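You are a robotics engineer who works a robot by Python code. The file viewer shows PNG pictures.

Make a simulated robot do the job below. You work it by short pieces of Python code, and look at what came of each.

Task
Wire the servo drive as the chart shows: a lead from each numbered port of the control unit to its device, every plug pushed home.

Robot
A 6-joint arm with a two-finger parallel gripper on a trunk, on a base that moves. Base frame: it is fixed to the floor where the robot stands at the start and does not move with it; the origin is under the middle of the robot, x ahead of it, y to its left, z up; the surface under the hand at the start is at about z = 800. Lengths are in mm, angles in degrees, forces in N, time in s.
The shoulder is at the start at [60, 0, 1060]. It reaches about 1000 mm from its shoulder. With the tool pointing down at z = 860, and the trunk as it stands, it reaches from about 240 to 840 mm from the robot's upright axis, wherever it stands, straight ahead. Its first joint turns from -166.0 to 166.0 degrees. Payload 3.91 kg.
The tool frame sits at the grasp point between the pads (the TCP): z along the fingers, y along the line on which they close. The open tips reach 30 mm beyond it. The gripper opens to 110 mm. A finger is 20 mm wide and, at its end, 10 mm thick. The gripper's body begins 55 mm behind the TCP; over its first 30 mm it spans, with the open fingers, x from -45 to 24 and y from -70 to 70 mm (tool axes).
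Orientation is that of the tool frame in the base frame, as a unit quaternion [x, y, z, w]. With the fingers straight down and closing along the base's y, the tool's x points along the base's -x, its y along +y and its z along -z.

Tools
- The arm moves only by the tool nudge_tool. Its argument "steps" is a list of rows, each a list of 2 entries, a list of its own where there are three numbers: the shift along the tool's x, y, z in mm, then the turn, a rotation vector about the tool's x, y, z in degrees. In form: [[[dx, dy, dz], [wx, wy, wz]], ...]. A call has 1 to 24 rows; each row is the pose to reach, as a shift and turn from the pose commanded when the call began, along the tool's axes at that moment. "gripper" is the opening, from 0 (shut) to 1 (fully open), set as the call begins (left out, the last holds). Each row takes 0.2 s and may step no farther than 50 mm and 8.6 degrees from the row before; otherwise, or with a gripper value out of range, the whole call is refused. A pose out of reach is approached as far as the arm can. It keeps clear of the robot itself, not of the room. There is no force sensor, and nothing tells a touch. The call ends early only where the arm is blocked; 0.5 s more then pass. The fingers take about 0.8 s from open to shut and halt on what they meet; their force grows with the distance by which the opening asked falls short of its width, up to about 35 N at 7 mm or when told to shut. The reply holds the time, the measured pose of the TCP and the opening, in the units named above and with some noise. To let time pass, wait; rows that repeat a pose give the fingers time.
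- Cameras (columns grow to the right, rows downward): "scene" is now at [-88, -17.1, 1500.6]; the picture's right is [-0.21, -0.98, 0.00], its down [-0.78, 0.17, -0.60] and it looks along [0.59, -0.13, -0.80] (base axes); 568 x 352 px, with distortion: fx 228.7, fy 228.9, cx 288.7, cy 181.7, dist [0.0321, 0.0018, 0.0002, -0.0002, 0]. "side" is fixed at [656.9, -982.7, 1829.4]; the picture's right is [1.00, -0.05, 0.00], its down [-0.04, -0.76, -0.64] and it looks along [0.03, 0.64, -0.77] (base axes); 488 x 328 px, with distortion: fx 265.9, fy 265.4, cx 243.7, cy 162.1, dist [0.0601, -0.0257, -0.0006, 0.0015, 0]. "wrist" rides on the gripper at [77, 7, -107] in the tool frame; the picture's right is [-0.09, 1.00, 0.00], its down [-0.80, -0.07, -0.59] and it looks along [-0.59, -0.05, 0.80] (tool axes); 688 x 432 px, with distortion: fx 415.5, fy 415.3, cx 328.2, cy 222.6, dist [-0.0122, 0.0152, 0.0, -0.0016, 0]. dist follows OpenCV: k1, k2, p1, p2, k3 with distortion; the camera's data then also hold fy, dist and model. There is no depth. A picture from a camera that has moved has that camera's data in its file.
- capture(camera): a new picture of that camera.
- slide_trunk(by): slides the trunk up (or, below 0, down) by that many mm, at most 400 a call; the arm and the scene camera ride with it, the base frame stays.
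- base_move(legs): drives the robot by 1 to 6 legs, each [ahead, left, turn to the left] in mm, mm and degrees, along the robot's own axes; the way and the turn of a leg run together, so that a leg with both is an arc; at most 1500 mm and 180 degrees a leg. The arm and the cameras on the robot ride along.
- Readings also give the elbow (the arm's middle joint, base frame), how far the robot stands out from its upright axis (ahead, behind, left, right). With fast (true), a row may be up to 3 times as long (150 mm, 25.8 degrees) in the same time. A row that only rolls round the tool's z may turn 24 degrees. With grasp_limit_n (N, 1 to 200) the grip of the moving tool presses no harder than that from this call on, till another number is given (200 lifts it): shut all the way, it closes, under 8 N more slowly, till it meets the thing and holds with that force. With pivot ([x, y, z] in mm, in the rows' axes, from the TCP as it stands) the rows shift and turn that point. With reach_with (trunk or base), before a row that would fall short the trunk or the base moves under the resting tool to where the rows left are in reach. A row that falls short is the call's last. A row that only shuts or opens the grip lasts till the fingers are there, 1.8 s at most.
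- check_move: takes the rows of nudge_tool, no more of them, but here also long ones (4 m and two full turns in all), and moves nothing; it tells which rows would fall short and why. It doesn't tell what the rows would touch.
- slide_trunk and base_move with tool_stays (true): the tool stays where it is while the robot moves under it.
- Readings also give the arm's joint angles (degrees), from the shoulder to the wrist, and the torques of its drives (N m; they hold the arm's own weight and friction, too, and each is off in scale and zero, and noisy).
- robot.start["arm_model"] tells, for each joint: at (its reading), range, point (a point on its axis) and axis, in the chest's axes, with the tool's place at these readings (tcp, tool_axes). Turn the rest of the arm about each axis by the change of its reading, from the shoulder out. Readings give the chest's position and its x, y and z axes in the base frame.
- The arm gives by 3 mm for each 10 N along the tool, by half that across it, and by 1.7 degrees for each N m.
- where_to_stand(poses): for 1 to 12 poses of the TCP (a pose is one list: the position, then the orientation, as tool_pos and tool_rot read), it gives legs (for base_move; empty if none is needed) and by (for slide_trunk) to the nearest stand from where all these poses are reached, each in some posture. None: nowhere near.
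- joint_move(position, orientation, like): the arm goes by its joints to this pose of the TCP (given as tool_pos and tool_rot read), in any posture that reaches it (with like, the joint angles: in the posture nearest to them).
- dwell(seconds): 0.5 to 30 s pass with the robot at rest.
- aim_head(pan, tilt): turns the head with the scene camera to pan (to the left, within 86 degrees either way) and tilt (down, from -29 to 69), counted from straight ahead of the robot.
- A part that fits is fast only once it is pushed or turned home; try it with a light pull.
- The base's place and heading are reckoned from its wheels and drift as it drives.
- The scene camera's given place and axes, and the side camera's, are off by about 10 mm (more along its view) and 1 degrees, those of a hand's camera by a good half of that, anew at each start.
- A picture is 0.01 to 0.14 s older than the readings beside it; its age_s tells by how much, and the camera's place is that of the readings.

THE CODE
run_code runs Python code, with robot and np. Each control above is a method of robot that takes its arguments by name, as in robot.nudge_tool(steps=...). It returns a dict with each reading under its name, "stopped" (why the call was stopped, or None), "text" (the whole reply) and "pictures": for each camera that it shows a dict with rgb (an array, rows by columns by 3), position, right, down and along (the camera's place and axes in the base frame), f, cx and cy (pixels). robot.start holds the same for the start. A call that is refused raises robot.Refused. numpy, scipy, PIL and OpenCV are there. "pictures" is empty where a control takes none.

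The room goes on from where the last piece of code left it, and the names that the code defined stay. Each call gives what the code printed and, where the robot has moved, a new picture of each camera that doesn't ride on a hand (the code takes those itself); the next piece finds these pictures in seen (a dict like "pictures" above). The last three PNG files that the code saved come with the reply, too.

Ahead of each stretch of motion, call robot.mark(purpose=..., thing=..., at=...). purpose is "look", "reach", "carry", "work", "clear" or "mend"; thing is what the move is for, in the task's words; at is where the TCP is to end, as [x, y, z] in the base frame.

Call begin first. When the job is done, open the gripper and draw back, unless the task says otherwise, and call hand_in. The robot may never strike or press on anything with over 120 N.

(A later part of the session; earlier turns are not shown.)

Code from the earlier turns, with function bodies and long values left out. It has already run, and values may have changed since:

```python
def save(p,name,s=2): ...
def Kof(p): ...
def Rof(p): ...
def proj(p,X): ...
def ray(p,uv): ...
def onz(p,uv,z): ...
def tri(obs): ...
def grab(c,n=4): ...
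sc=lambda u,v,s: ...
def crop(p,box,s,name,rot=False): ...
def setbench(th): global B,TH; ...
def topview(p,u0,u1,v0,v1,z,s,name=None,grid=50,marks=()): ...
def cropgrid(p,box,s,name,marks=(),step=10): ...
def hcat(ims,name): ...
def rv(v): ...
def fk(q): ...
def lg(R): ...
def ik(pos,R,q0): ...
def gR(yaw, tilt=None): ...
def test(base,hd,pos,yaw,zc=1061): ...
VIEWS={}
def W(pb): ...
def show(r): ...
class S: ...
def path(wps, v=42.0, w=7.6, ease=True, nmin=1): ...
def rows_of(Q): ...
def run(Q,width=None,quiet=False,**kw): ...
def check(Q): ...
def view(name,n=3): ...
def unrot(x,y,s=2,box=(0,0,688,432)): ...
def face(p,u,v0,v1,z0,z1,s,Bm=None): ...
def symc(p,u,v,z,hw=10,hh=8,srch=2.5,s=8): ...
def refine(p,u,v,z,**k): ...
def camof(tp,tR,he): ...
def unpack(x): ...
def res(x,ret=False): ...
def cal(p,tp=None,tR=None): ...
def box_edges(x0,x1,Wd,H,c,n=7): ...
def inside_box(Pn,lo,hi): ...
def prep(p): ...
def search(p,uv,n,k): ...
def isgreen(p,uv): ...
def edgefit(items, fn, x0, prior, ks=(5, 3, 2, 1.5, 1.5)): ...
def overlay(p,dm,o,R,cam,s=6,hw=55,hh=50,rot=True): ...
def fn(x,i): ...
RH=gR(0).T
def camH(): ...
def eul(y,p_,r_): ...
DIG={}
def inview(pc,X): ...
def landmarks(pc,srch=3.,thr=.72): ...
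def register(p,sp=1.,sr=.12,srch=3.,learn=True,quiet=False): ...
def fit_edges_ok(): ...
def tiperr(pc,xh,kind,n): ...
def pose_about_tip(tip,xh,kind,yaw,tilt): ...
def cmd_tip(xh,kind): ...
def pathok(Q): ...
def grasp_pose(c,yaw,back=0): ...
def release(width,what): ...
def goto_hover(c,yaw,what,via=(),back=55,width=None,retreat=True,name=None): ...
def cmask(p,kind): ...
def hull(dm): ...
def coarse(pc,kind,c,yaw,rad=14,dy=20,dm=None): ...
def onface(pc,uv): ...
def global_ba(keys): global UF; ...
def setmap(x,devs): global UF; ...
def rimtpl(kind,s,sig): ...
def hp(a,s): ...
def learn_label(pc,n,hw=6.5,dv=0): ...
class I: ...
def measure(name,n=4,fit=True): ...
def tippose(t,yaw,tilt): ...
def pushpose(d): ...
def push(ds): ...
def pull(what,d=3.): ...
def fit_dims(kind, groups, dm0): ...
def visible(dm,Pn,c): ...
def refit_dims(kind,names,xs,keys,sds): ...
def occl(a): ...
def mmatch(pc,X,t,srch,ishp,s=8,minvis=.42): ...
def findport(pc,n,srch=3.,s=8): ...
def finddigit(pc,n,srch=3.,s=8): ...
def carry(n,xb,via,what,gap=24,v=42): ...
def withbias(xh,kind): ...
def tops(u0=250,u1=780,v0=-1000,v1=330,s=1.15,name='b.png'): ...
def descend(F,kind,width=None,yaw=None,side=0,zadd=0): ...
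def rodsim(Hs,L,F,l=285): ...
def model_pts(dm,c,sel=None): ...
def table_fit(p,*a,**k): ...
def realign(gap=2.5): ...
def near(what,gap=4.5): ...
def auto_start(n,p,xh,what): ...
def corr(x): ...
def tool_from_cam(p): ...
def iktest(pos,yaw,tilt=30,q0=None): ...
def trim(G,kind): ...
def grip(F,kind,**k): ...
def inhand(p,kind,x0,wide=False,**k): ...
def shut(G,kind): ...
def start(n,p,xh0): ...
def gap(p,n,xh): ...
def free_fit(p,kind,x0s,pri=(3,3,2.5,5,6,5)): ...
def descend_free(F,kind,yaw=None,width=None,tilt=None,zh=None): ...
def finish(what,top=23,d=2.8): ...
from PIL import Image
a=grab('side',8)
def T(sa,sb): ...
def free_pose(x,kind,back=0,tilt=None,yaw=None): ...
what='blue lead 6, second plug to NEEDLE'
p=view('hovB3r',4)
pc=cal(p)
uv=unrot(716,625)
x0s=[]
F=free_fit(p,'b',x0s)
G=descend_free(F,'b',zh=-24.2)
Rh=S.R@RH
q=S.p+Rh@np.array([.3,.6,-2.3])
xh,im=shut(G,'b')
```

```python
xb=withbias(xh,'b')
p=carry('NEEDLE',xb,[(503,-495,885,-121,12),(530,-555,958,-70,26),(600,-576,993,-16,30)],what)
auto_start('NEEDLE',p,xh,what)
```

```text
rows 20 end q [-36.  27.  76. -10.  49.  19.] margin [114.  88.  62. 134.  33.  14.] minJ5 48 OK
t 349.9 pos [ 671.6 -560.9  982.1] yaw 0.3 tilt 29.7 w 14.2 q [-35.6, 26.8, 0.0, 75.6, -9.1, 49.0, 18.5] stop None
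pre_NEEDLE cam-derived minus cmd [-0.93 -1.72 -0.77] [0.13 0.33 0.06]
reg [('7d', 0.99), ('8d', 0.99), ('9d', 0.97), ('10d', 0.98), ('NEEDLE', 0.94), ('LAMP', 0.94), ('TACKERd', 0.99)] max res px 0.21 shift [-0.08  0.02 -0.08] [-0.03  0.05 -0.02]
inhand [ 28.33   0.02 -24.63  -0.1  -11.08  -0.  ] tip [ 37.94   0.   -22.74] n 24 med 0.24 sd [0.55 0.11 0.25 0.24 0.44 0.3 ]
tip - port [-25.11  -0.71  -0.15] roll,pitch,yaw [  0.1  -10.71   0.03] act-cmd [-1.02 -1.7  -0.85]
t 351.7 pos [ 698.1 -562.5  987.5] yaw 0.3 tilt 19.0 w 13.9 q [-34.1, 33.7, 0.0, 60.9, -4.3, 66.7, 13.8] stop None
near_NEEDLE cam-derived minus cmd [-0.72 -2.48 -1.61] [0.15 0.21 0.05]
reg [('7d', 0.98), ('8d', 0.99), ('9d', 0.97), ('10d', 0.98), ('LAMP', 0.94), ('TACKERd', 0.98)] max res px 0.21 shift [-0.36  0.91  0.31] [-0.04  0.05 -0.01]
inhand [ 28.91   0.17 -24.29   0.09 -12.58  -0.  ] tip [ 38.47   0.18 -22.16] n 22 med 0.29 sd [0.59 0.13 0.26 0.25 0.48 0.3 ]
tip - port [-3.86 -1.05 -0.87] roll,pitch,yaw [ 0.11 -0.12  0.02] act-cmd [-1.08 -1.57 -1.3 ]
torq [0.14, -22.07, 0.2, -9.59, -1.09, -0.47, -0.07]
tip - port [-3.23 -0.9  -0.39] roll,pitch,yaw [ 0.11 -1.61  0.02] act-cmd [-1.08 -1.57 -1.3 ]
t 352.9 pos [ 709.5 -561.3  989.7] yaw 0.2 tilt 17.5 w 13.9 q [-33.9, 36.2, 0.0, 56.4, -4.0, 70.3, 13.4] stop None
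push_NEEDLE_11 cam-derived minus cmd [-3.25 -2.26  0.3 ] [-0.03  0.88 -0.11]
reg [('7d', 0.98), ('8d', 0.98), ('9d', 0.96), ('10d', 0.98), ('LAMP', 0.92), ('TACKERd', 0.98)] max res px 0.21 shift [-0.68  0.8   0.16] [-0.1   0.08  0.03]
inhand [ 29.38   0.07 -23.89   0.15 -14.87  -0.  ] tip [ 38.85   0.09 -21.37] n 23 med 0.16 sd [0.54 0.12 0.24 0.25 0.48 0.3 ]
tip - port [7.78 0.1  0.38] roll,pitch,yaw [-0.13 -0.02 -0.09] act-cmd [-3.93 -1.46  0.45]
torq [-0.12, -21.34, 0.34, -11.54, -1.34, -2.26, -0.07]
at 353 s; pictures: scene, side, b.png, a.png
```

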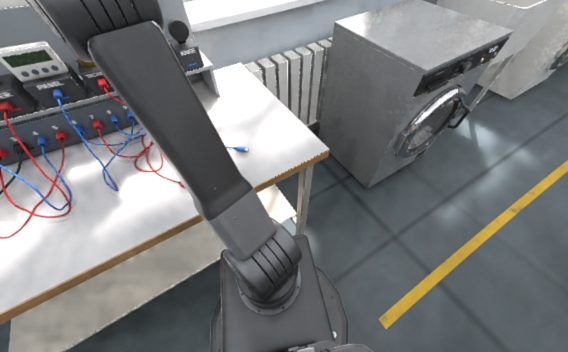

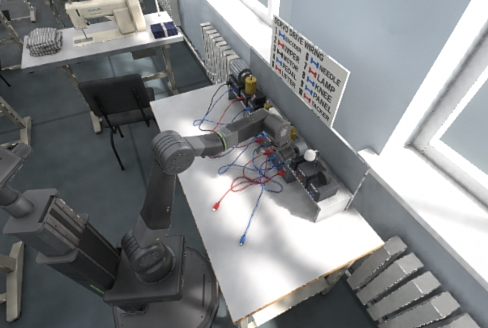

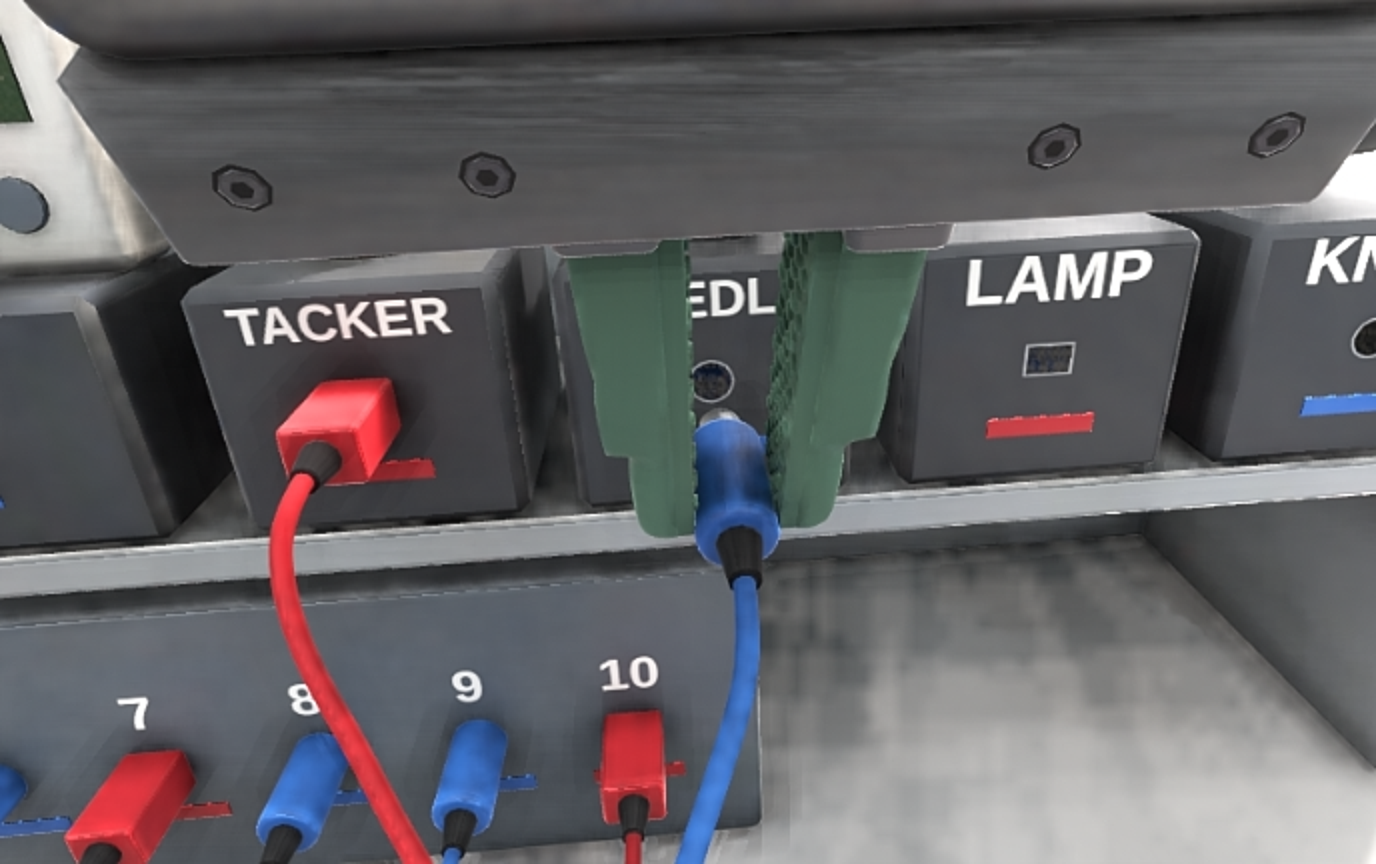

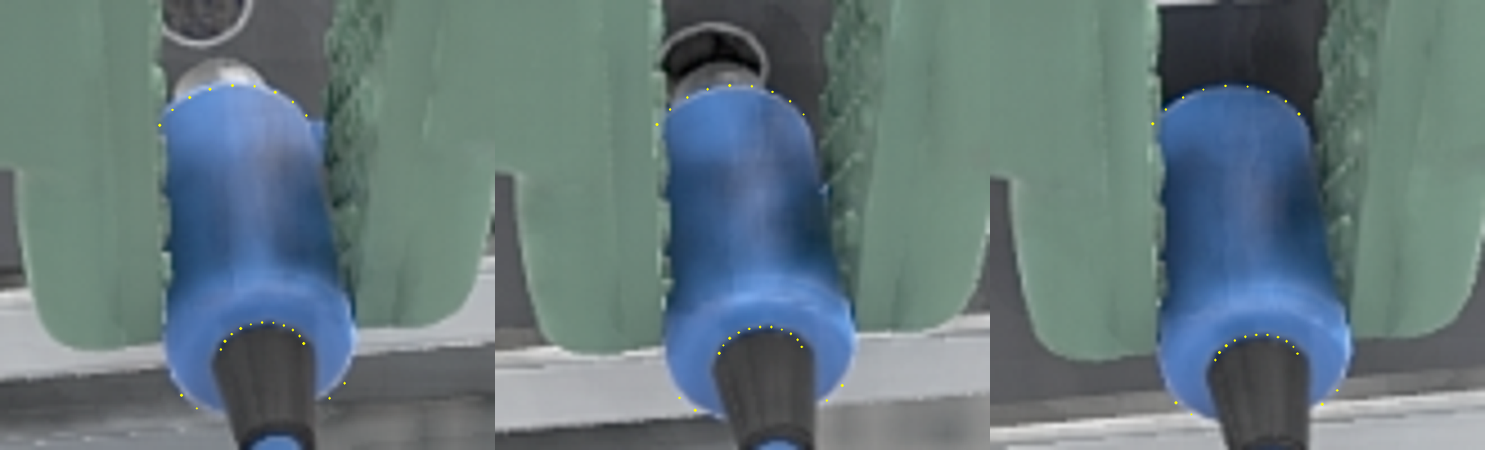

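```python
a2=grab('side',8)
box=(255,115,325,185)
ia=Image.fromarray(a['rgb']).crop(box).resize((840,840),Image.LANCZOS); ib=Image.fromarray(a2['rgb']).crop(box).resize((840,840),Image.LANCZOS)
from PIL import ImageDraw
def mark_(im,cam,X,col):
    uv=proj(cam,(B@np.array(X,float))[None])[0]; x=(uv[0]+.5-box[0])*12; y=(uv[1]+.5-box[1])*12; ImageDraw.Draw(im).ellipse([x-3,y-3,x+3,y+3],fill=col)
for im in (ia,ib):
    for z in (920,959,1000,1030,1060):
        for u,col in ((734,(0,255,0)),(754,(255,0,255))): mark_(im,a,(u,-569,z),col)
hcat([ia,ib],'a.png')
pc=cal(VIEWS['pre_TACKER'])
for nm,xy in (('front top edge',(1040,251)),('chamfer',(1040,240)),('disc bottom',(1035,226))):
    d=ray(pc,np.array(unrot(*xy)))[0]@B; o=pc['position']@B
    print(nm,[np.round(o+d*(u-o[0])/d[0],1) for u in (734.3,740,750,760)])
print(I.pc['tp'],S.tilt)
```

```text
front top edge [array([ 734.3, -563.1,  988.8]), array([ 740. , -565.8,  987.3]), array([ 750. , -570.5,  984.7]), array([ 760. , -575.2,  982.2])]
chamfer [array([ 734.3, -562.7,  991.4]), array([ 740. , -565.4,  990. ]), array([ 750. , -570.1,  987.6]), array([ 760. , -574.8,  985.2])]
disc bottom [array([ 734.3, -561.1,  994.8]), array([ 740. , -563.8,  993.5]), array([ 750. , -568.4,  991.3]), array([ 760., -573.,  989.])]
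[ 709.111 -568.796  989.777] 18.40627538575954
at 353 s; pictures: a.png
```

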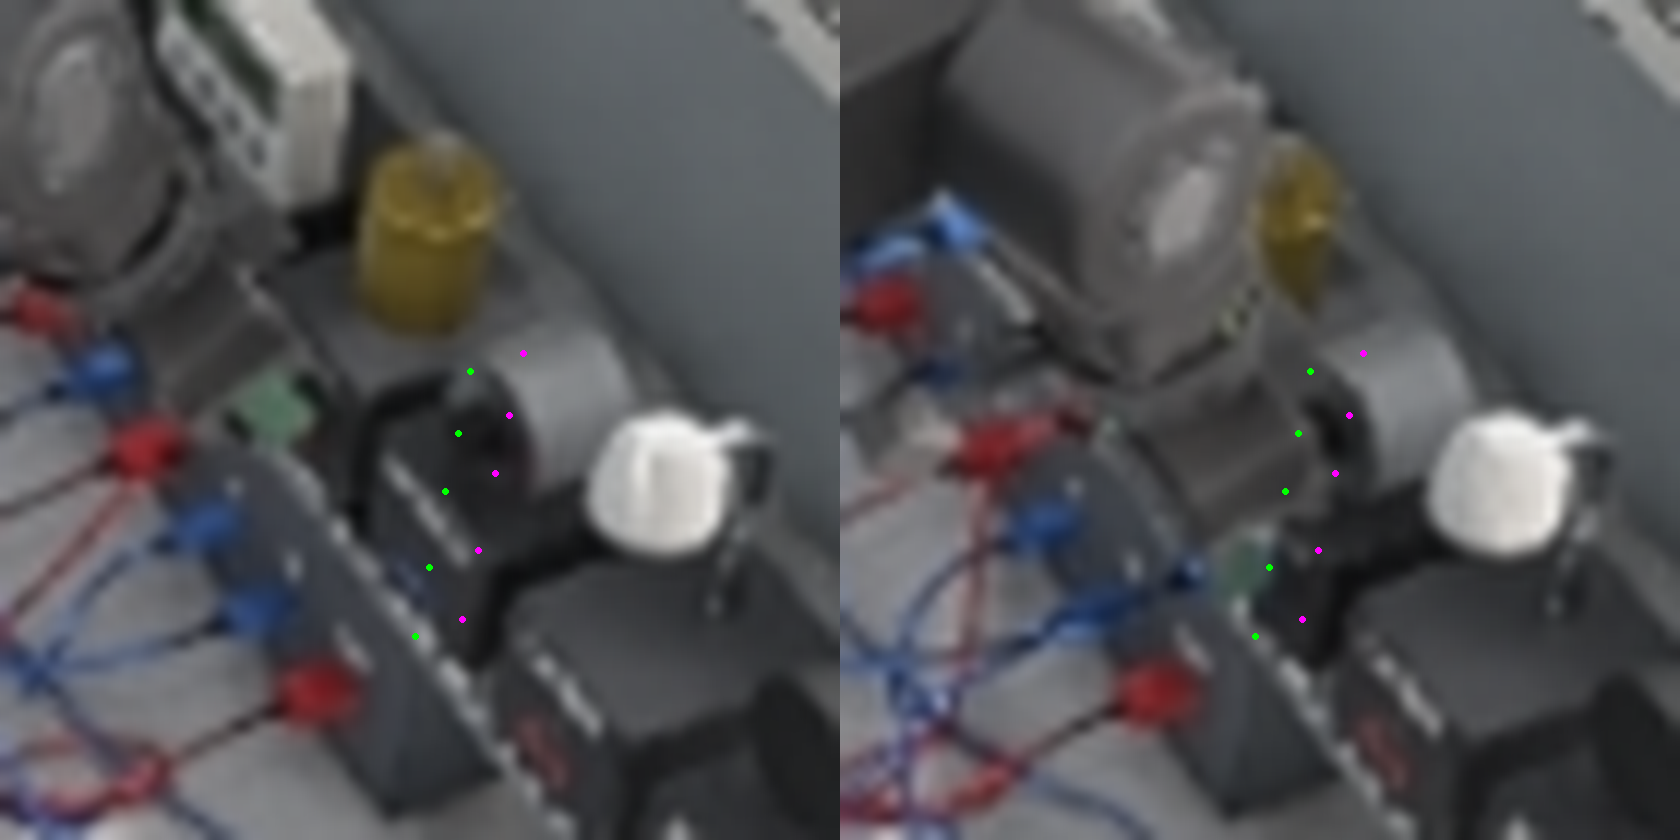

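```python
b2=grab('scene',4)
print([k for k in VIEWS][-12:])
# lamp shade: scene pixel from the pictures taken with the arm out of the way (same head pose), side pixel now
X,r=tri([(a,np.array([255+660/12-.5,115+480/12-.5])),(b2,np.array([142.,18.]))]); print('shade',np.round(X@B,1),r)
X,r=tri([(a,np.array([255+490/12-.5,115+435/12-.5])),(b2,np.array([121.,50.]))]); print('knob',np.round(X@B,1),r)
for nm,pt in (('body front low',(-45,70,-55)),('body front high',(-45,70,-85))):
    print(nm,np.round(I.pc['tp']+I.pc['tR']@np.array(pt,float),1),np.round(I.pc['tp']+I.pc['tR']@(np.array(pt,float)*[1,-1,1]),1))
```

```text
['pre_TACKER', 'near_TACKER', 'push_TACKER_11', 'push_TACKER_22', 'pull_TACKER', 'push_TACKER_10', 'hovB3r', 'op158', 'sh159', 'pre_NEEDLE', 'near_NEEDLE', 'push_NEEDLE_11']
shade [ 750.3 -651.7 1074.9] [array([0.1, 1.4]), array([-2.5, -1.6])]
knob [ 750.4 -567.8 1014.1] [array([0.1, 1. ]), array([-2. , -1.1])]
body front low [ 735.7 -498.7 1055.6] [ 735.4 -638.7 1055.9]
body front high [ 726.7 -498.6 1084.2] [ 726.5 -638.6 1084.5]
at 353 s; pictures: none, as the robot has not moved
```

```python
finish(what,top=19.5,d=2.6); tops(u0=340,u1=760,v0=-820,v1=-280,s=2.2)
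```

```text
t 353.6 pos [ 709.9 -560.2  989.6] yaw -0.1 tilt 16.6 w 13.9 q [-33.8, 37.1, 0.0, 54.8, -3.7, 71.8, 13.3] stop None
push_NEEDLE_19 cam-derived minus cmd [-11.1   -1.93   2.23] [ 0.06  2.2  -0.33]
reg [('7d', 0.98), ('8d', 0.98), ('9d', 0.97), ('10d', 0.98), ('LAMP', 0.92), ('TACKERd', 0.98)] max res px 0.22 shift [ 0.3   0.41 -0.  ] [-0.12  0.12  0.07]
inhand [ 28.92   0.09 -23.99   0.12 -13.95  -0.  ] tip [ 38.43   0.11 -21.62] n 23 med 0.14 sd [0.54 0.12 0.24 0.25 0.46 0.3 ]
tip - port [8.69 0.11 0.61] roll,pitch,yaw [-0.07  0.78 -0.27] act-cmd [-10.81  -1.53   2.22]
torq [1.13, -19.33, 0.22, -17.38, -2.05, -6.42, -0.12]
GAP before 0.53 after -0.59
t 354.6 pos [ 709.4 -560.4  989.4] yaw 0.0 tilt 17.6 w 13.9 q [-33.8, 35.9, 0.0, 56.7, -3.8, 70.1, 13.3] stop None
pull_NEEDLE cam-derived minus cmd [ 1.49 -1.89 -1.88] [ 0.2   0.01 -0.08]
reg [('7d', 0.98), ('8d', 0.98), ('9d', 0.97), ('10d', 0.98), ('LAMP', 0.93), ('TACKERd', 0.98)] max res px 0.20 shift [-0.14  0.36  0.76] [-0.07  0.09  0.01]
inhand [ 29.2    0.09 -24.21   0.14 -13.67  -0.  ] tip [ 38.72   0.11 -21.9 ] n 23 med 0.15 sd [0.52 0.12 0.23 0.25 0.46 0.3 ]
tip - port [8.59 0.1  0.87] roll,pitch,yaw [ 0.13 -0.16 -0.08] act-cmd [ 1.35 -1.53 -1.13]
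torq [0.12, -22.54, 0.22, -8.4, -0.93, 0.34, -0.08]
PULL moved -0.09
GAP pulled -0.43
at 355 s; pictures: scene, side, a.png, b.png
```

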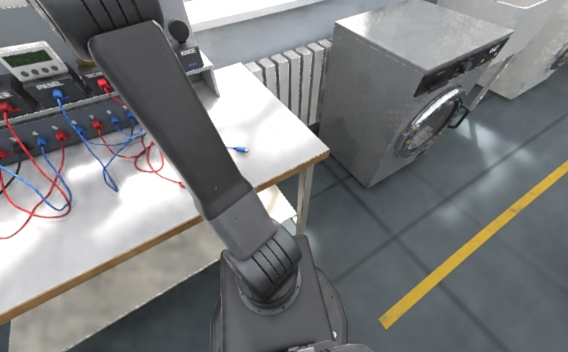

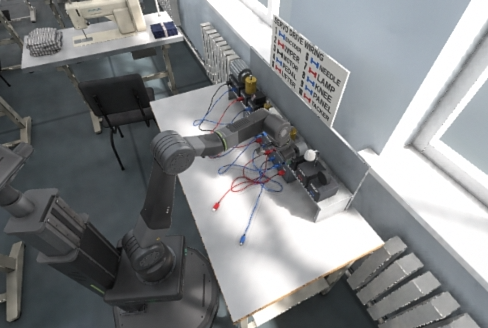

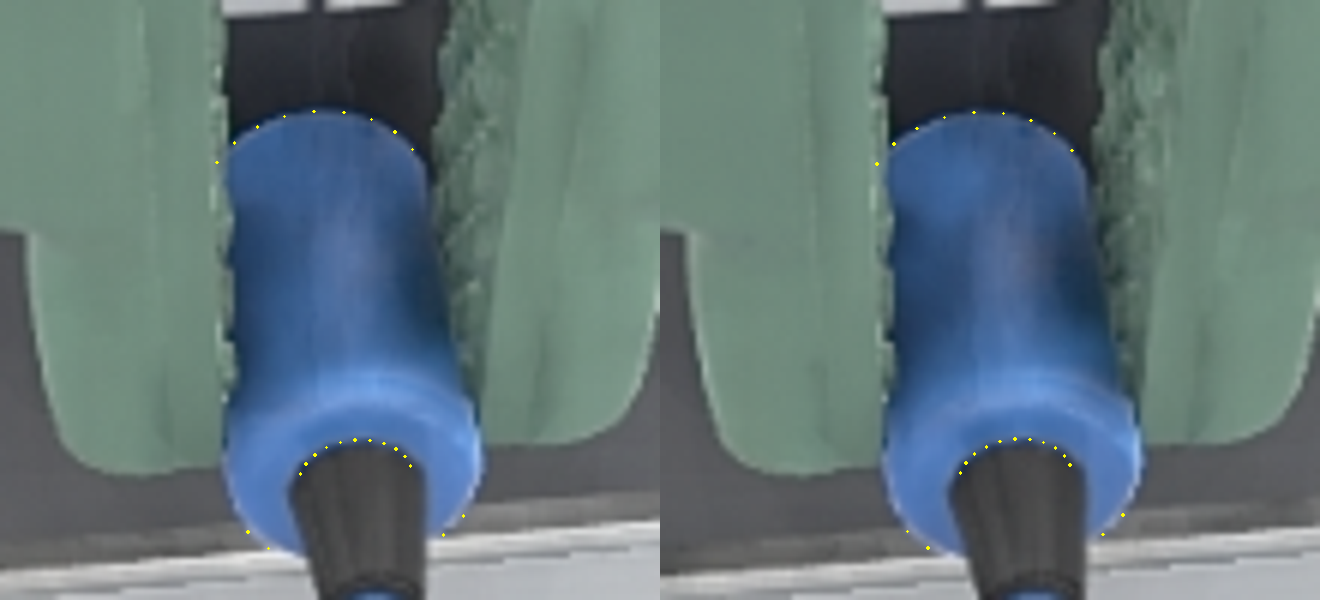

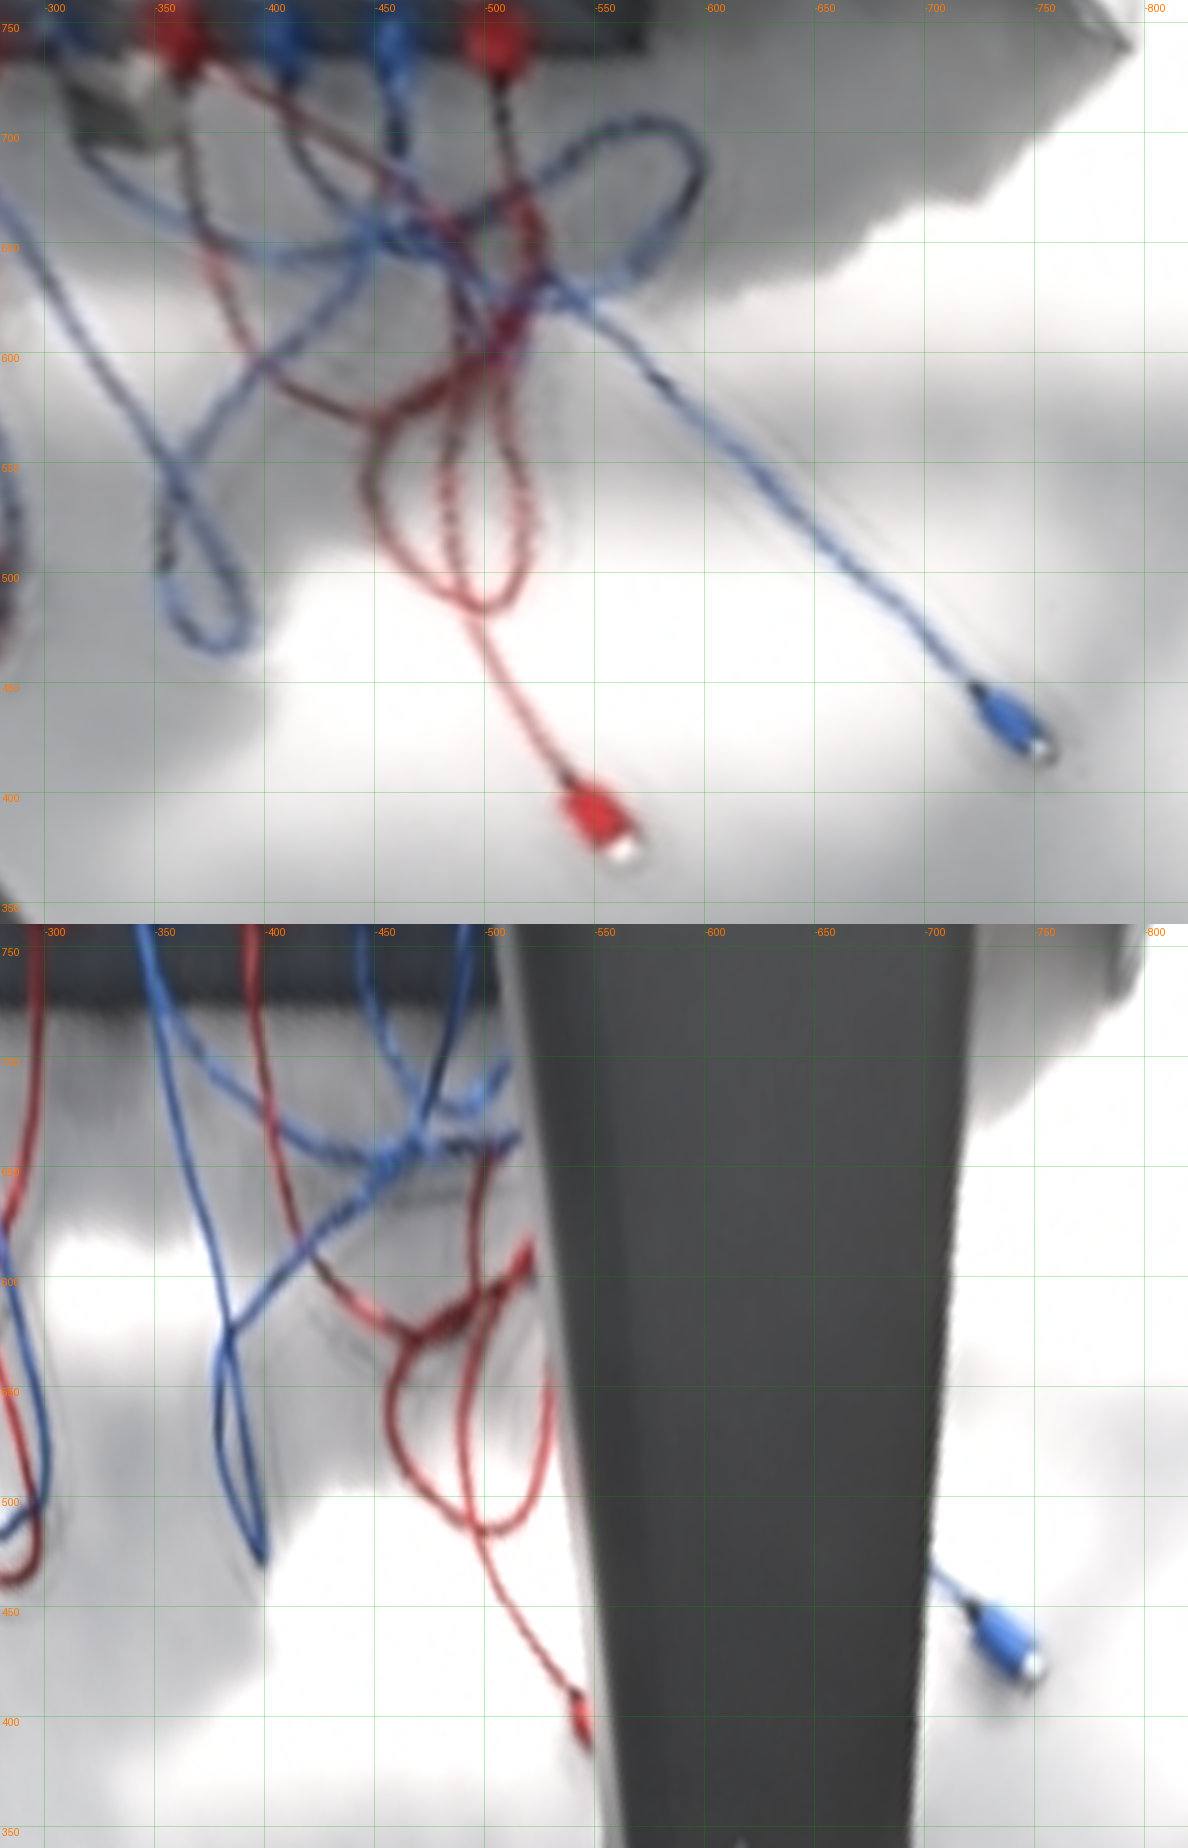

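```python
Fq=table_fit(VIEWS['hovB3r'],'r',(389,-551),-140); c=Fq['x'][:2]; print(Fq['x'])
for yy in (-140,-136,-133,-130,-127):
    print(yy,np.round(iktest(grasp_pose(c,yy),yy,30,[-40,25,95,0,80,160])[0],1),np.round(iktest(grasp_pose(c,yy,55),yy,30,[-40,25,95,0,80,160])[0],1))
```

```text
plug centre [ 390.29 -552.23  806.37 -142.28    0.12    0.18] n 55 med 0.13 sd [0.52 0.36 0.55 0.27 0.46 0.54]
[ 390.295 -552.229  806.368 -142.276    0.121    0.181]
-140 [-50.8  29.7  98.5  -5.3  81.3 171.6] [-51.4  28.2  91.   -5.   90.4 171.3]
-136 [-51.8  29.5  99.3  -6.8  80.6 169.3] [-52.6  27.8  91.8  -6.3  89.8 168.9]
-133 [-52.6  29.3  99.9  -7.9  80.1 167.6] [-53.6  27.5  92.5  -7.3  89.2 167.2]
-130 [-53.4  29.  100.5  -9.   79.4 165.9] [-54.5  27.2  93.2  -8.4  88.6 165.4]
-127 [-54.1  28.7 101.1 -10.2  78.7 164.3] [-55.4  26.9  93.9  -9.4  87.9 163.7]
at 355 s; pictures: none, as the robot has not moved
```

```python
release(24,what)
what='red lead 7, second plug to LAMP'
p=goto_hover(tuple(c),-137,what,via=[(590,-565,1020,-45,30),(470,-540,945,-115,30)],width=28,name='hovR3r')
F=table_fit(p,'r',tuple(c),-142); F['im'].save('a.png'); tops(u0=340,u1=760,v0=-820,v1=-280,s=2.2)
```

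```text
rows 22 end q [-52.  28.  91.  -6.  90. 169.] margin [112.  84.  57. 133.  20.   3.] minJ5 57 OK
t 360.4 pos [ 419.6 -520.   879.9] yaw -136.9 tilt 30.2 w 28.1 q [-51.9, 27.9, 0.0, 91.7, -6.0, 89.9, 169.2] stop None
hovR3r cam-derived minus cmd [-0.5  -3.29  0.03] [-0.08  0.4  -0.15]
plug centre [ 390.06 -551.92  806.9  -142.08   -0.23    0.17] n 57 med 0.12 sd [0.45 0.36 0.41 0.23 0.27 0.5 ]
at 360 s; pictures: scene, side, a.png, b.png
```

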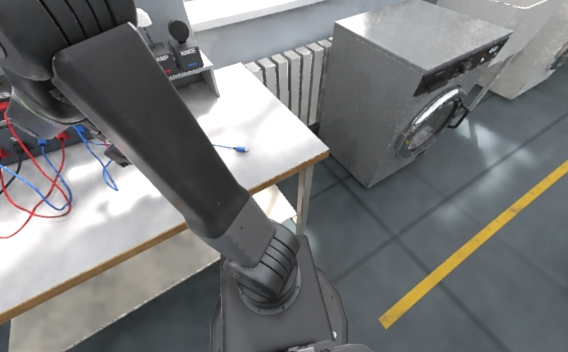

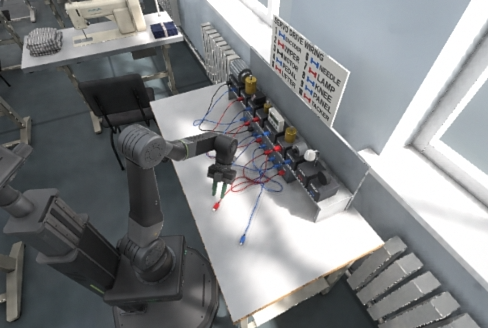

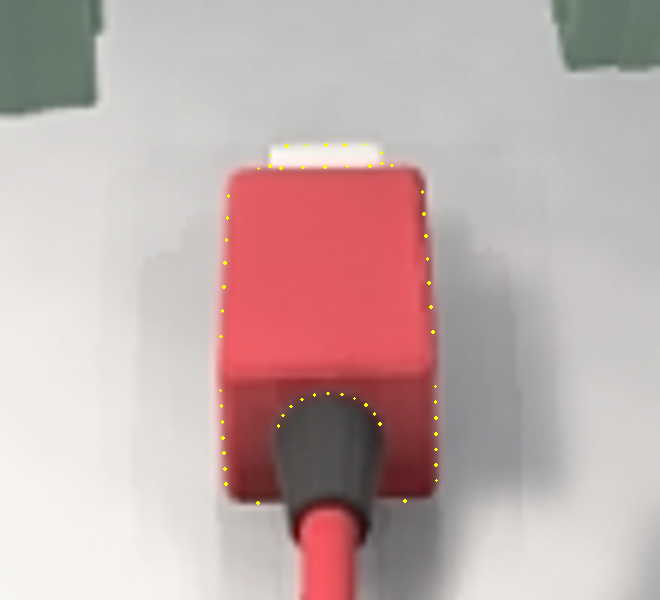

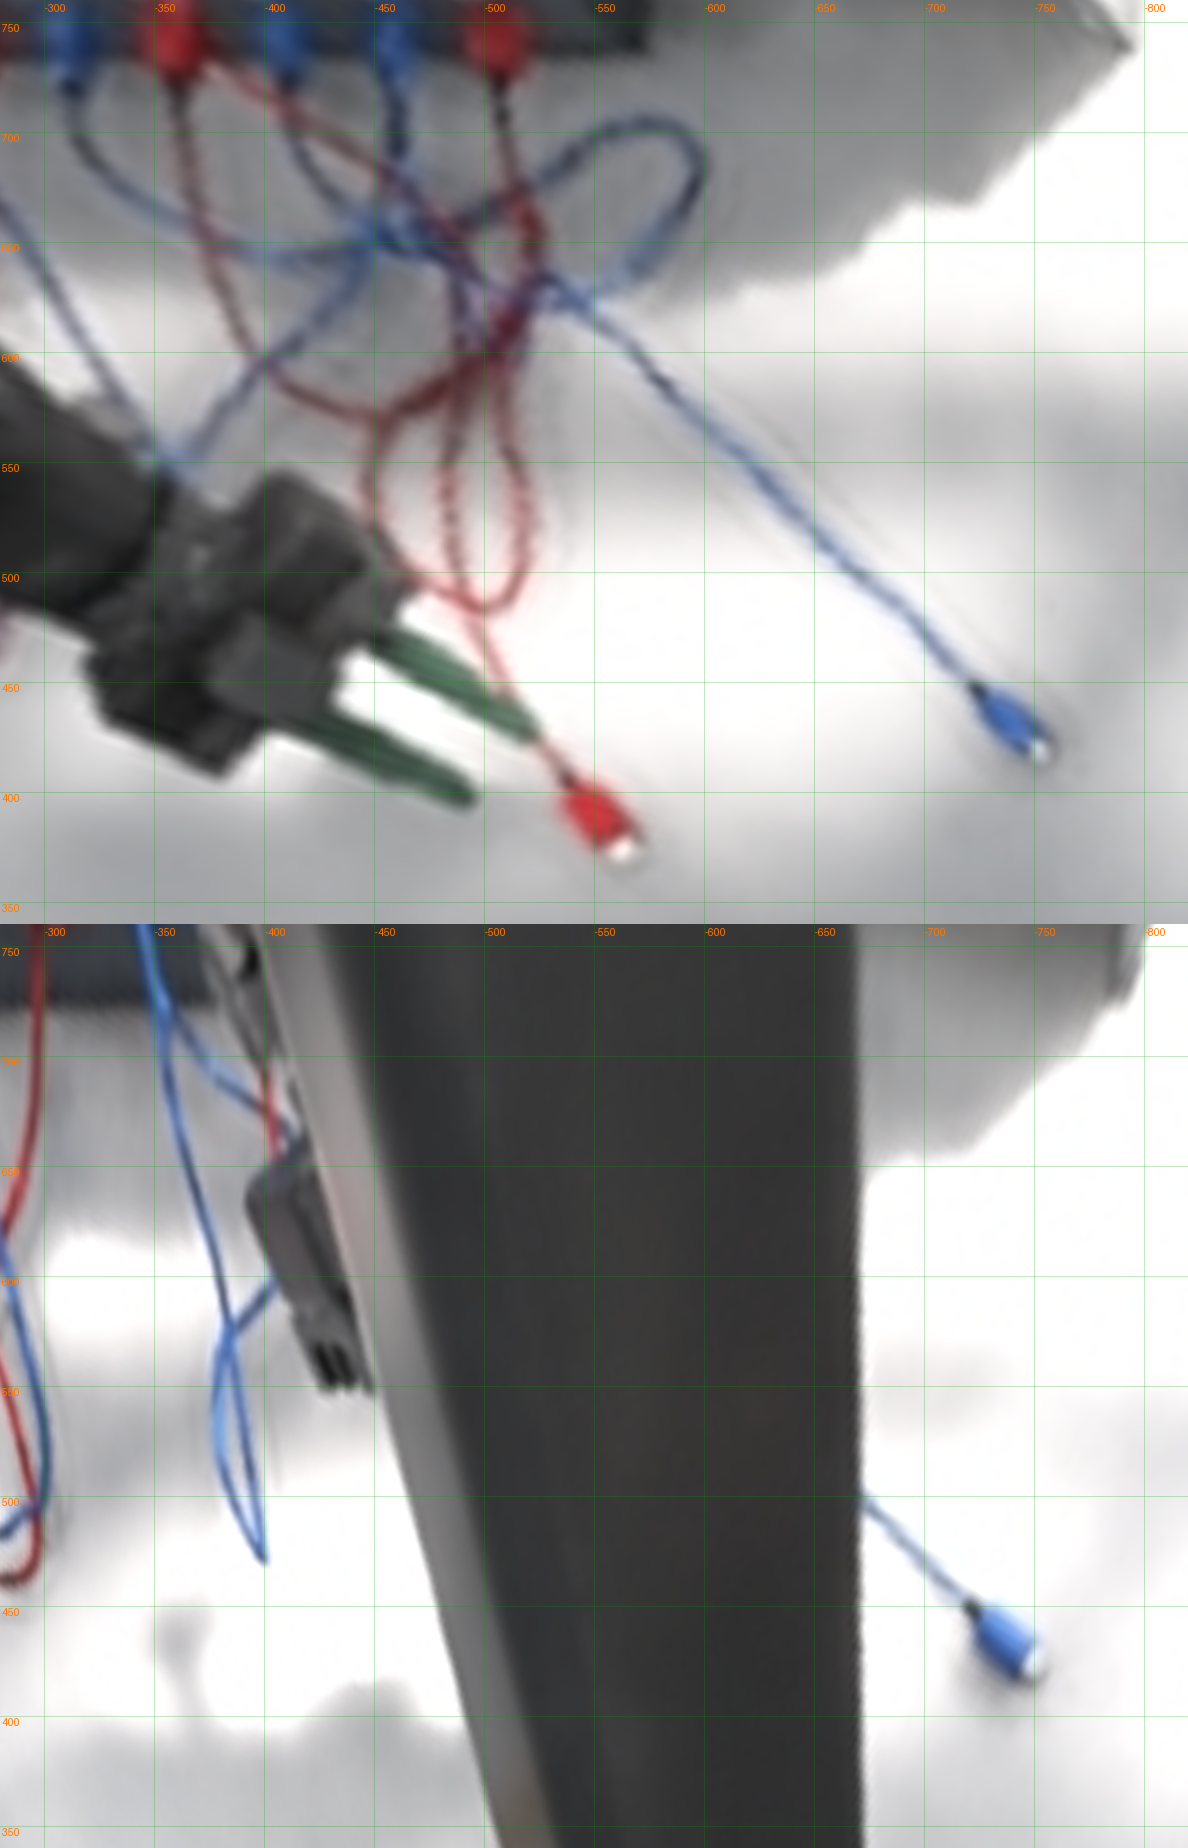

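```python
xh=grip(F,'r',yaw=-137); print(xh)
xb=withbias(xh,'r')
p=carry('LAMP',xb,[(412,-556,872,-128,30),(480,-625,930,-85,30),(570,-662,985,-28,30)],what)
start('LAMP',p,xh); I.im.save('a.png'); crop(p,(0,0,688,432),2,'b.png',True)
```

```text
rows 4 end q [-52.  30.  99.  -6.  81. 170.] margin [112.  88.  53. 158.  27.   2.] minJ5 81 OK
t 361.6 pos [ 397.5 -535.1  832. ] yaw -136.8 tilt 30.2 w 28.1 q [-51.6, 29.6, 0.0, 99.1, -6.2, 81.0, 169.8] stop None
op166 cam-derived minus cmd [-1.74 -1.23  0.17] [-0.02  0.26  0.01]
plug centre [ 391.48 -551.1   806.62 -142.48    0.59   -0.12] n 55 med 0.18 sd [0.38 0.32 0.26 0.26 0.22 0.48]
in hand (open) [ 25.58   0.7  -26.26  -5.48   0.8    0.06]
t 362.3 pos [ 398.7 -534.9  833.7] yaw -137.0 tilt 30.2 w 16.0 q [-51.6, 29.5, 0.0, 99.0, -6.2, 81.1, 169.8] stop None
sh167 cam-derived minus cmd [-1.06 -1.26  1.32] [-0.06  0.28 -0.  ]
inhand [ 25.64   0.18 -26.06  -0.01   0.7   -0.05] tip [ 35.34   0.17 -26.18] n 21 med 0.07 sd [0.55 0.16 0.26 0.29 0.3  0.29]
[ 25.642   0.176 -26.062  -0.011   0.703  -0.047]
rows 20 end q [-26.  27.  74.  -3.  49.   6.] margin [113.  90.  54. 131.  30.   6.] minJ5 47 OK
t 366.8 pos [ 673.6 -646.6  985.6] yaw 0.1 tilt 29.6 w 16.0 q [-26.0, 26.4, 0.0, 74.2, -2.9, 49.7, 6.1] stop None
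pre_LAMP cam-derived minus cmd [-0.69 -1.15 -0.51] [ 0.19  0.38 -0.08]
reg [('10d', 0.98), ('LAMP', 0.94), ('KNEE', 0.95), ('KNEEd', 0.98)] max res px 0.22 shift [0.51 0.49 0.54] [-0.04  0.02  0.04]
inhand [ 25.41   0.14 -26.17  -0.03   0.85  -0.06] tip [ 35.1    0.14 -26.32] n 21 med 0.22 sd [0.55 0.16 0.27 0.29 0.32 0.29]
tip - port [-24.6    0.35  -0.35] roll,pitch,yaw [ 0.15  1.25 -0.04] act-cmd [-0.17 -0.66  0.04]
at 367 s; pictures: scene, side, a.png, b.png
```

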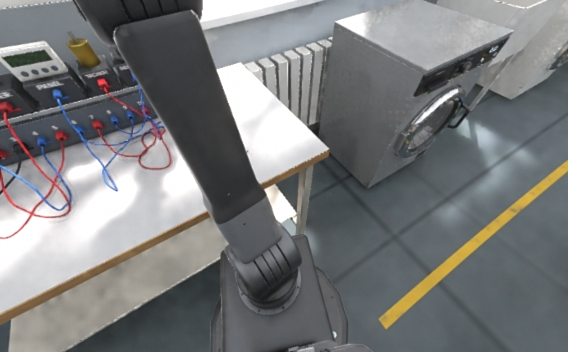

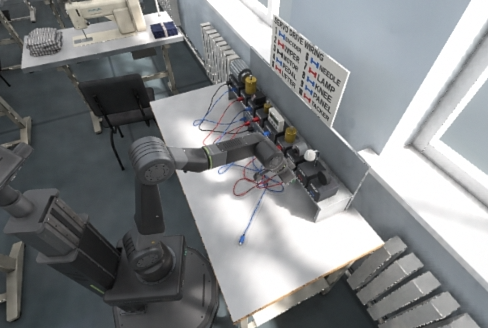

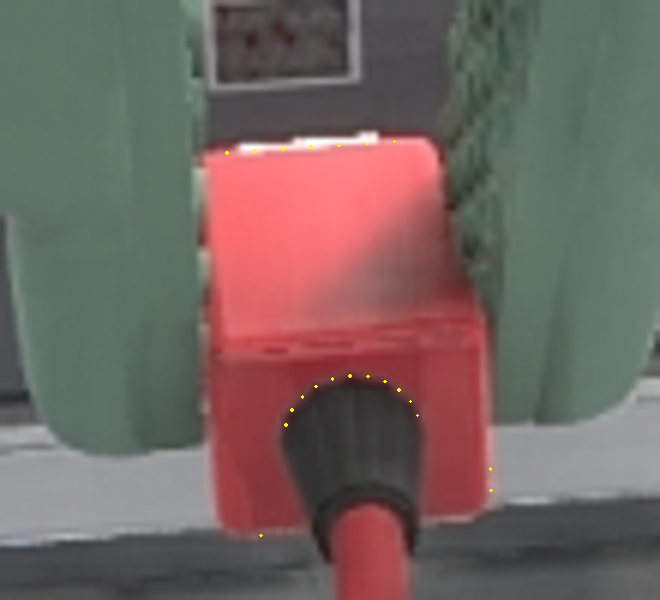

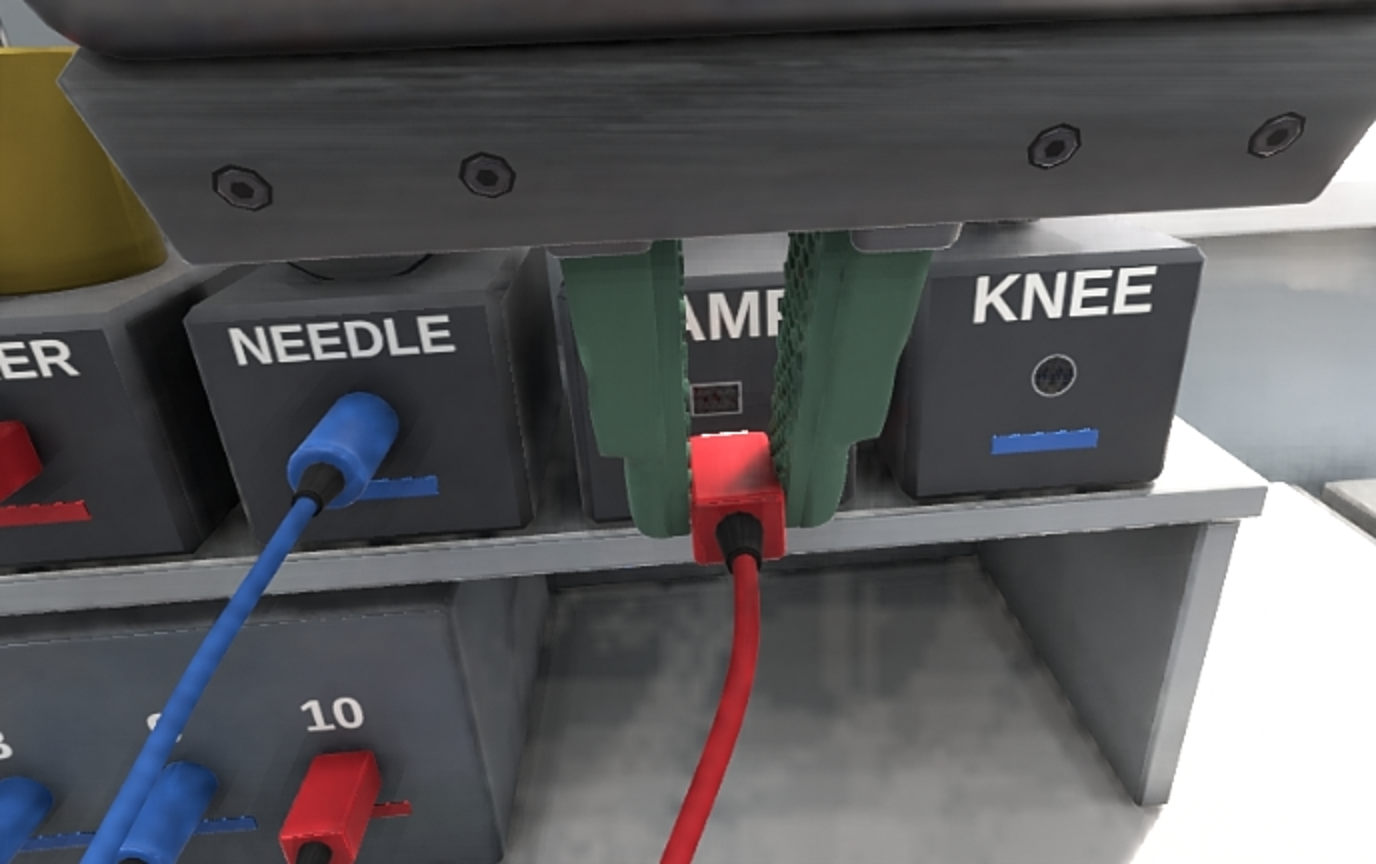

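```python
print('LAMP' in DIG,'NEEDLE' in DIG)
if 'NEEDLE' not in DIG: print(learn_label(I.pc,'NEEDLE',hw=12))
if 'LAMP' not in DIG: print(learn_label(cal(VIEWS['pre_NEEDLE']) if False else register(VIEWS['pre_NEEDLE'],learn=False,quiet=True),'LAMP',hw=5.5))
im0=I.im; near(what); im1=I.im
if np.abs(I.e[1:]).max()>1.7: realign()
assert np.abs(I.e[1:]).max()<=1.7
push([-2.5,1,5,11] if I.e[0]<-3 else [-1,1.5,5,11]); hcat([im0.resize((495,450)),im1.resize((495,450)),I.im.resize((495,450))],'a.png')
```

```text
True False
0.0
t 367.9 pos [ 696.  -646.5  984.6] yaw 0.1 tilt 31.1 w 16.0 q [-25.9, 28.8, 0.0, 71.6, -3.1, 48.7, 6.1] stop None
near_LAMP cam-derived minus cmd [ 0.54 -1.15 -0.89] [ 0.07  0.15 -0.11]
reg [('10d', 0.98), ('NEEDLEd', 0.99), ('LAMPd', 0.99), ('KNEE', 0.93), ('KNEEd', 0.98)] max res px 0.14 shift [-0.14  0.87 -0.26] [0.03 0.07 0.06]
inhand [ 25.29   0.11 -26.12  -0.06   0.89  -0.07] tip [ 34.99   0.1  -26.27] n 21 med 0.21 sd [0.55 0.16 0.27 0.29 0.32 0.29]
tip - port [-2.56 -0.1  -0.98] roll,pitch,yaw [ 0.1  -0.18 -0.03] act-cmd [ 0.4  -0.27 -1.15]
torq [0.0, -20.11, 0.27, -9.28, -1.14, -0.65, -0.03]
tip - port [-2.68 -0.14 -0.94] roll,pitch,yaw [ 0.1  -0.13 -0.03] act-cmd [ 0.4  -0.27 -1.15]
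t 369.1 pos [ 702.4 -644.8  985.9] yaw 0.1 tilt 31.0 w 15.9 q [-25.7, 29.9, 0.0, 69.7, -2.7, 49.5, 5.7] stop None
push_LAMP_11 cam-derived minus cmd [-6.01 -0.08  1.06] [ 0.26  0.79 -0.14]
reg [('10d', 0.98), ('NEEDLEd', 0.99), ('LAMPd', 0.98), ('KNEE', 0.92), ('KNEEd', 0.98)] max res px 0.12 shift [ 0.76 -0.25 -0.13] [0.02 0.06 0.06]
inhand [ 25.23   0.09 -26.01  -0.06   0.73  -0.14] tip [ 34.93   0.08 -26.13] n 21 med 0.15 sd [0.55 0.17 0.26 0.29 0.31 0.29]
tip - port [5.07 0.19 0.71] roll,pitch,yaw [ 0.28 -0.1  -0.06] act-cmd [-5.25 -0.33  0.92]
torq [0.6, -18.5, 0.3, -12.29, -1.31, -2.29, -0.1]
at 369 s; pictures: scene, side, a.png
```

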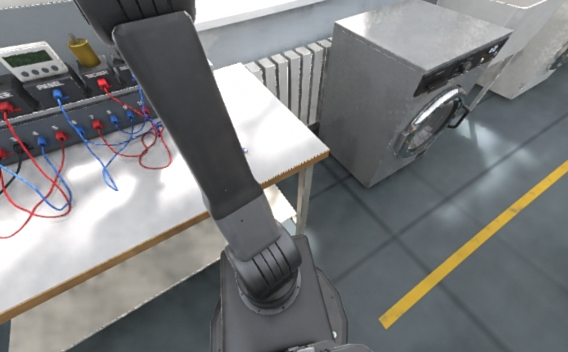

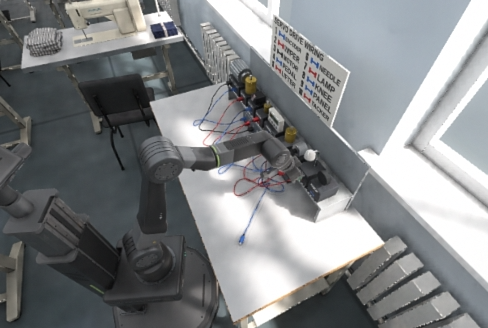

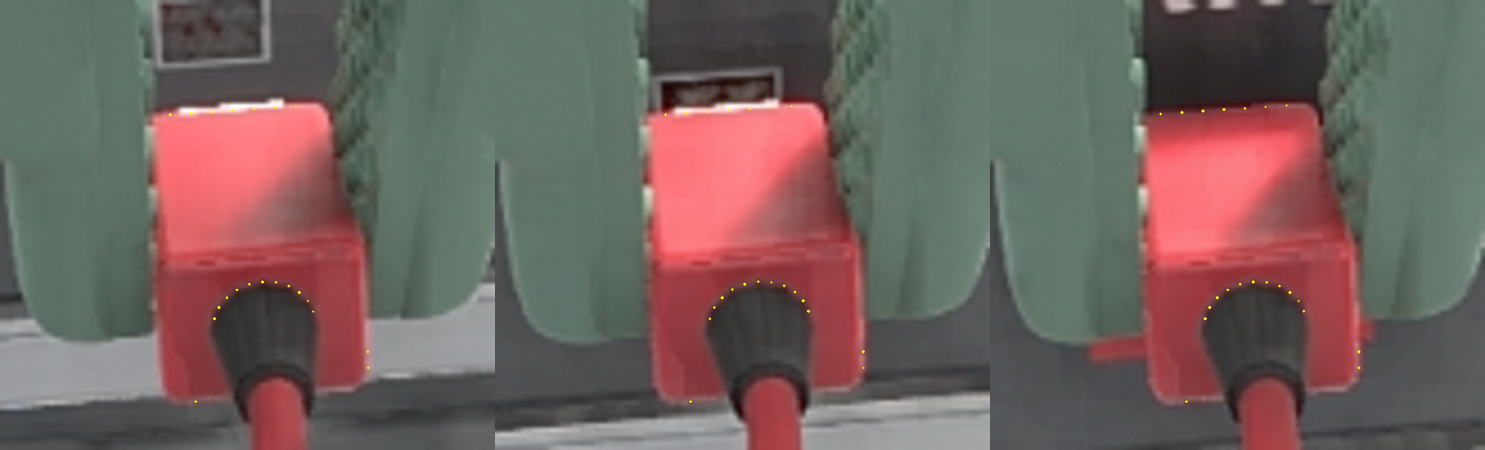

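```python
finish(what,top=22.5,d=2.4); tops(u0=340,u1=760,v0=-820,v1=-280,s=2.2)
```

```text
t 370.0 pos [ 705.7 -645.7  986.5] yaw 0.2 tilt 30.8 w 15.9 q [-25.6, 30.8, 0.0, 68.4, -2.4, 50.2, 5.3] stop None
push_LAMP_22 cam-derived minus cmd [-13.66  -0.75   2.72] [ 0.25  1.9  -0.03]
reg [('10d', 0.98), ('NEEDLEd', 0.99), ('LAMPd', 0.97), ('KNEE', 0.91), ('KNEEd', 0.98)] max res px 0.12 shift [ 0.09 -0.    0.03] [0.06 0.07 0.08]
inhand [ 25.26   0.05 -25.89  -0.05   0.46  -0.13] tip [ 34.96   0.04 -25.97] n 21 med 0.10 sd [0.55 0.16 0.26 0.29 0.3  0.29]
tip - port [7.75 0.06 0.7 ] roll,pitch,yaw [0.31 0.19 0.06] act-cmd [-13.57  -0.75   2.75]
torq [0.51, -15.02, 0.25, -18.16, -1.8, -6.27, -0.09]
GAP before 2.78 after -0.29
t 370.8 pos [ 705.2 -645.6  986.2] yaw 0.2 tilt 31.5 w 15.9 q [-25.8, 29.7, 0.0, 70.0, -3.0, 49.0, 5.8] stop None
pull_LAMP cam-derived minus cmd [ 2.68 -0.86 -0.86] [ 0.08 -0.27 -0.12]
reg [('10d', 0.98), ('NEEDLEd', 0.99), ('LAMPd', 0.97), ('KNEE', 0.92), ('KNEEd', 0.98)] max res px 0.20 shift [-0.24  0.55 -0.48] [-0.03  0.11  0.15]
inhand [ 25.24   0.06 -25.9   -0.06   0.55  -0.13] tip [ 34.94   0.05 -26.  ] n 21 med 0.10 sd [0.55 0.17 0.26 0.29 0.3  0.29]
tip - port [7.57 0.05 0.76] roll,pitch,yaw [ 0.06 -0.39  0.05] act-cmd [ 2.43 -0.31 -1.34]
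torq [-0.38, -21.48, 0.22, -8.08, -0.98, 0.43, -0.05]
PULL moved -0.19
GAP pulled 0.03
at 371 s; pictures: scene, side, a.png, b.png
```

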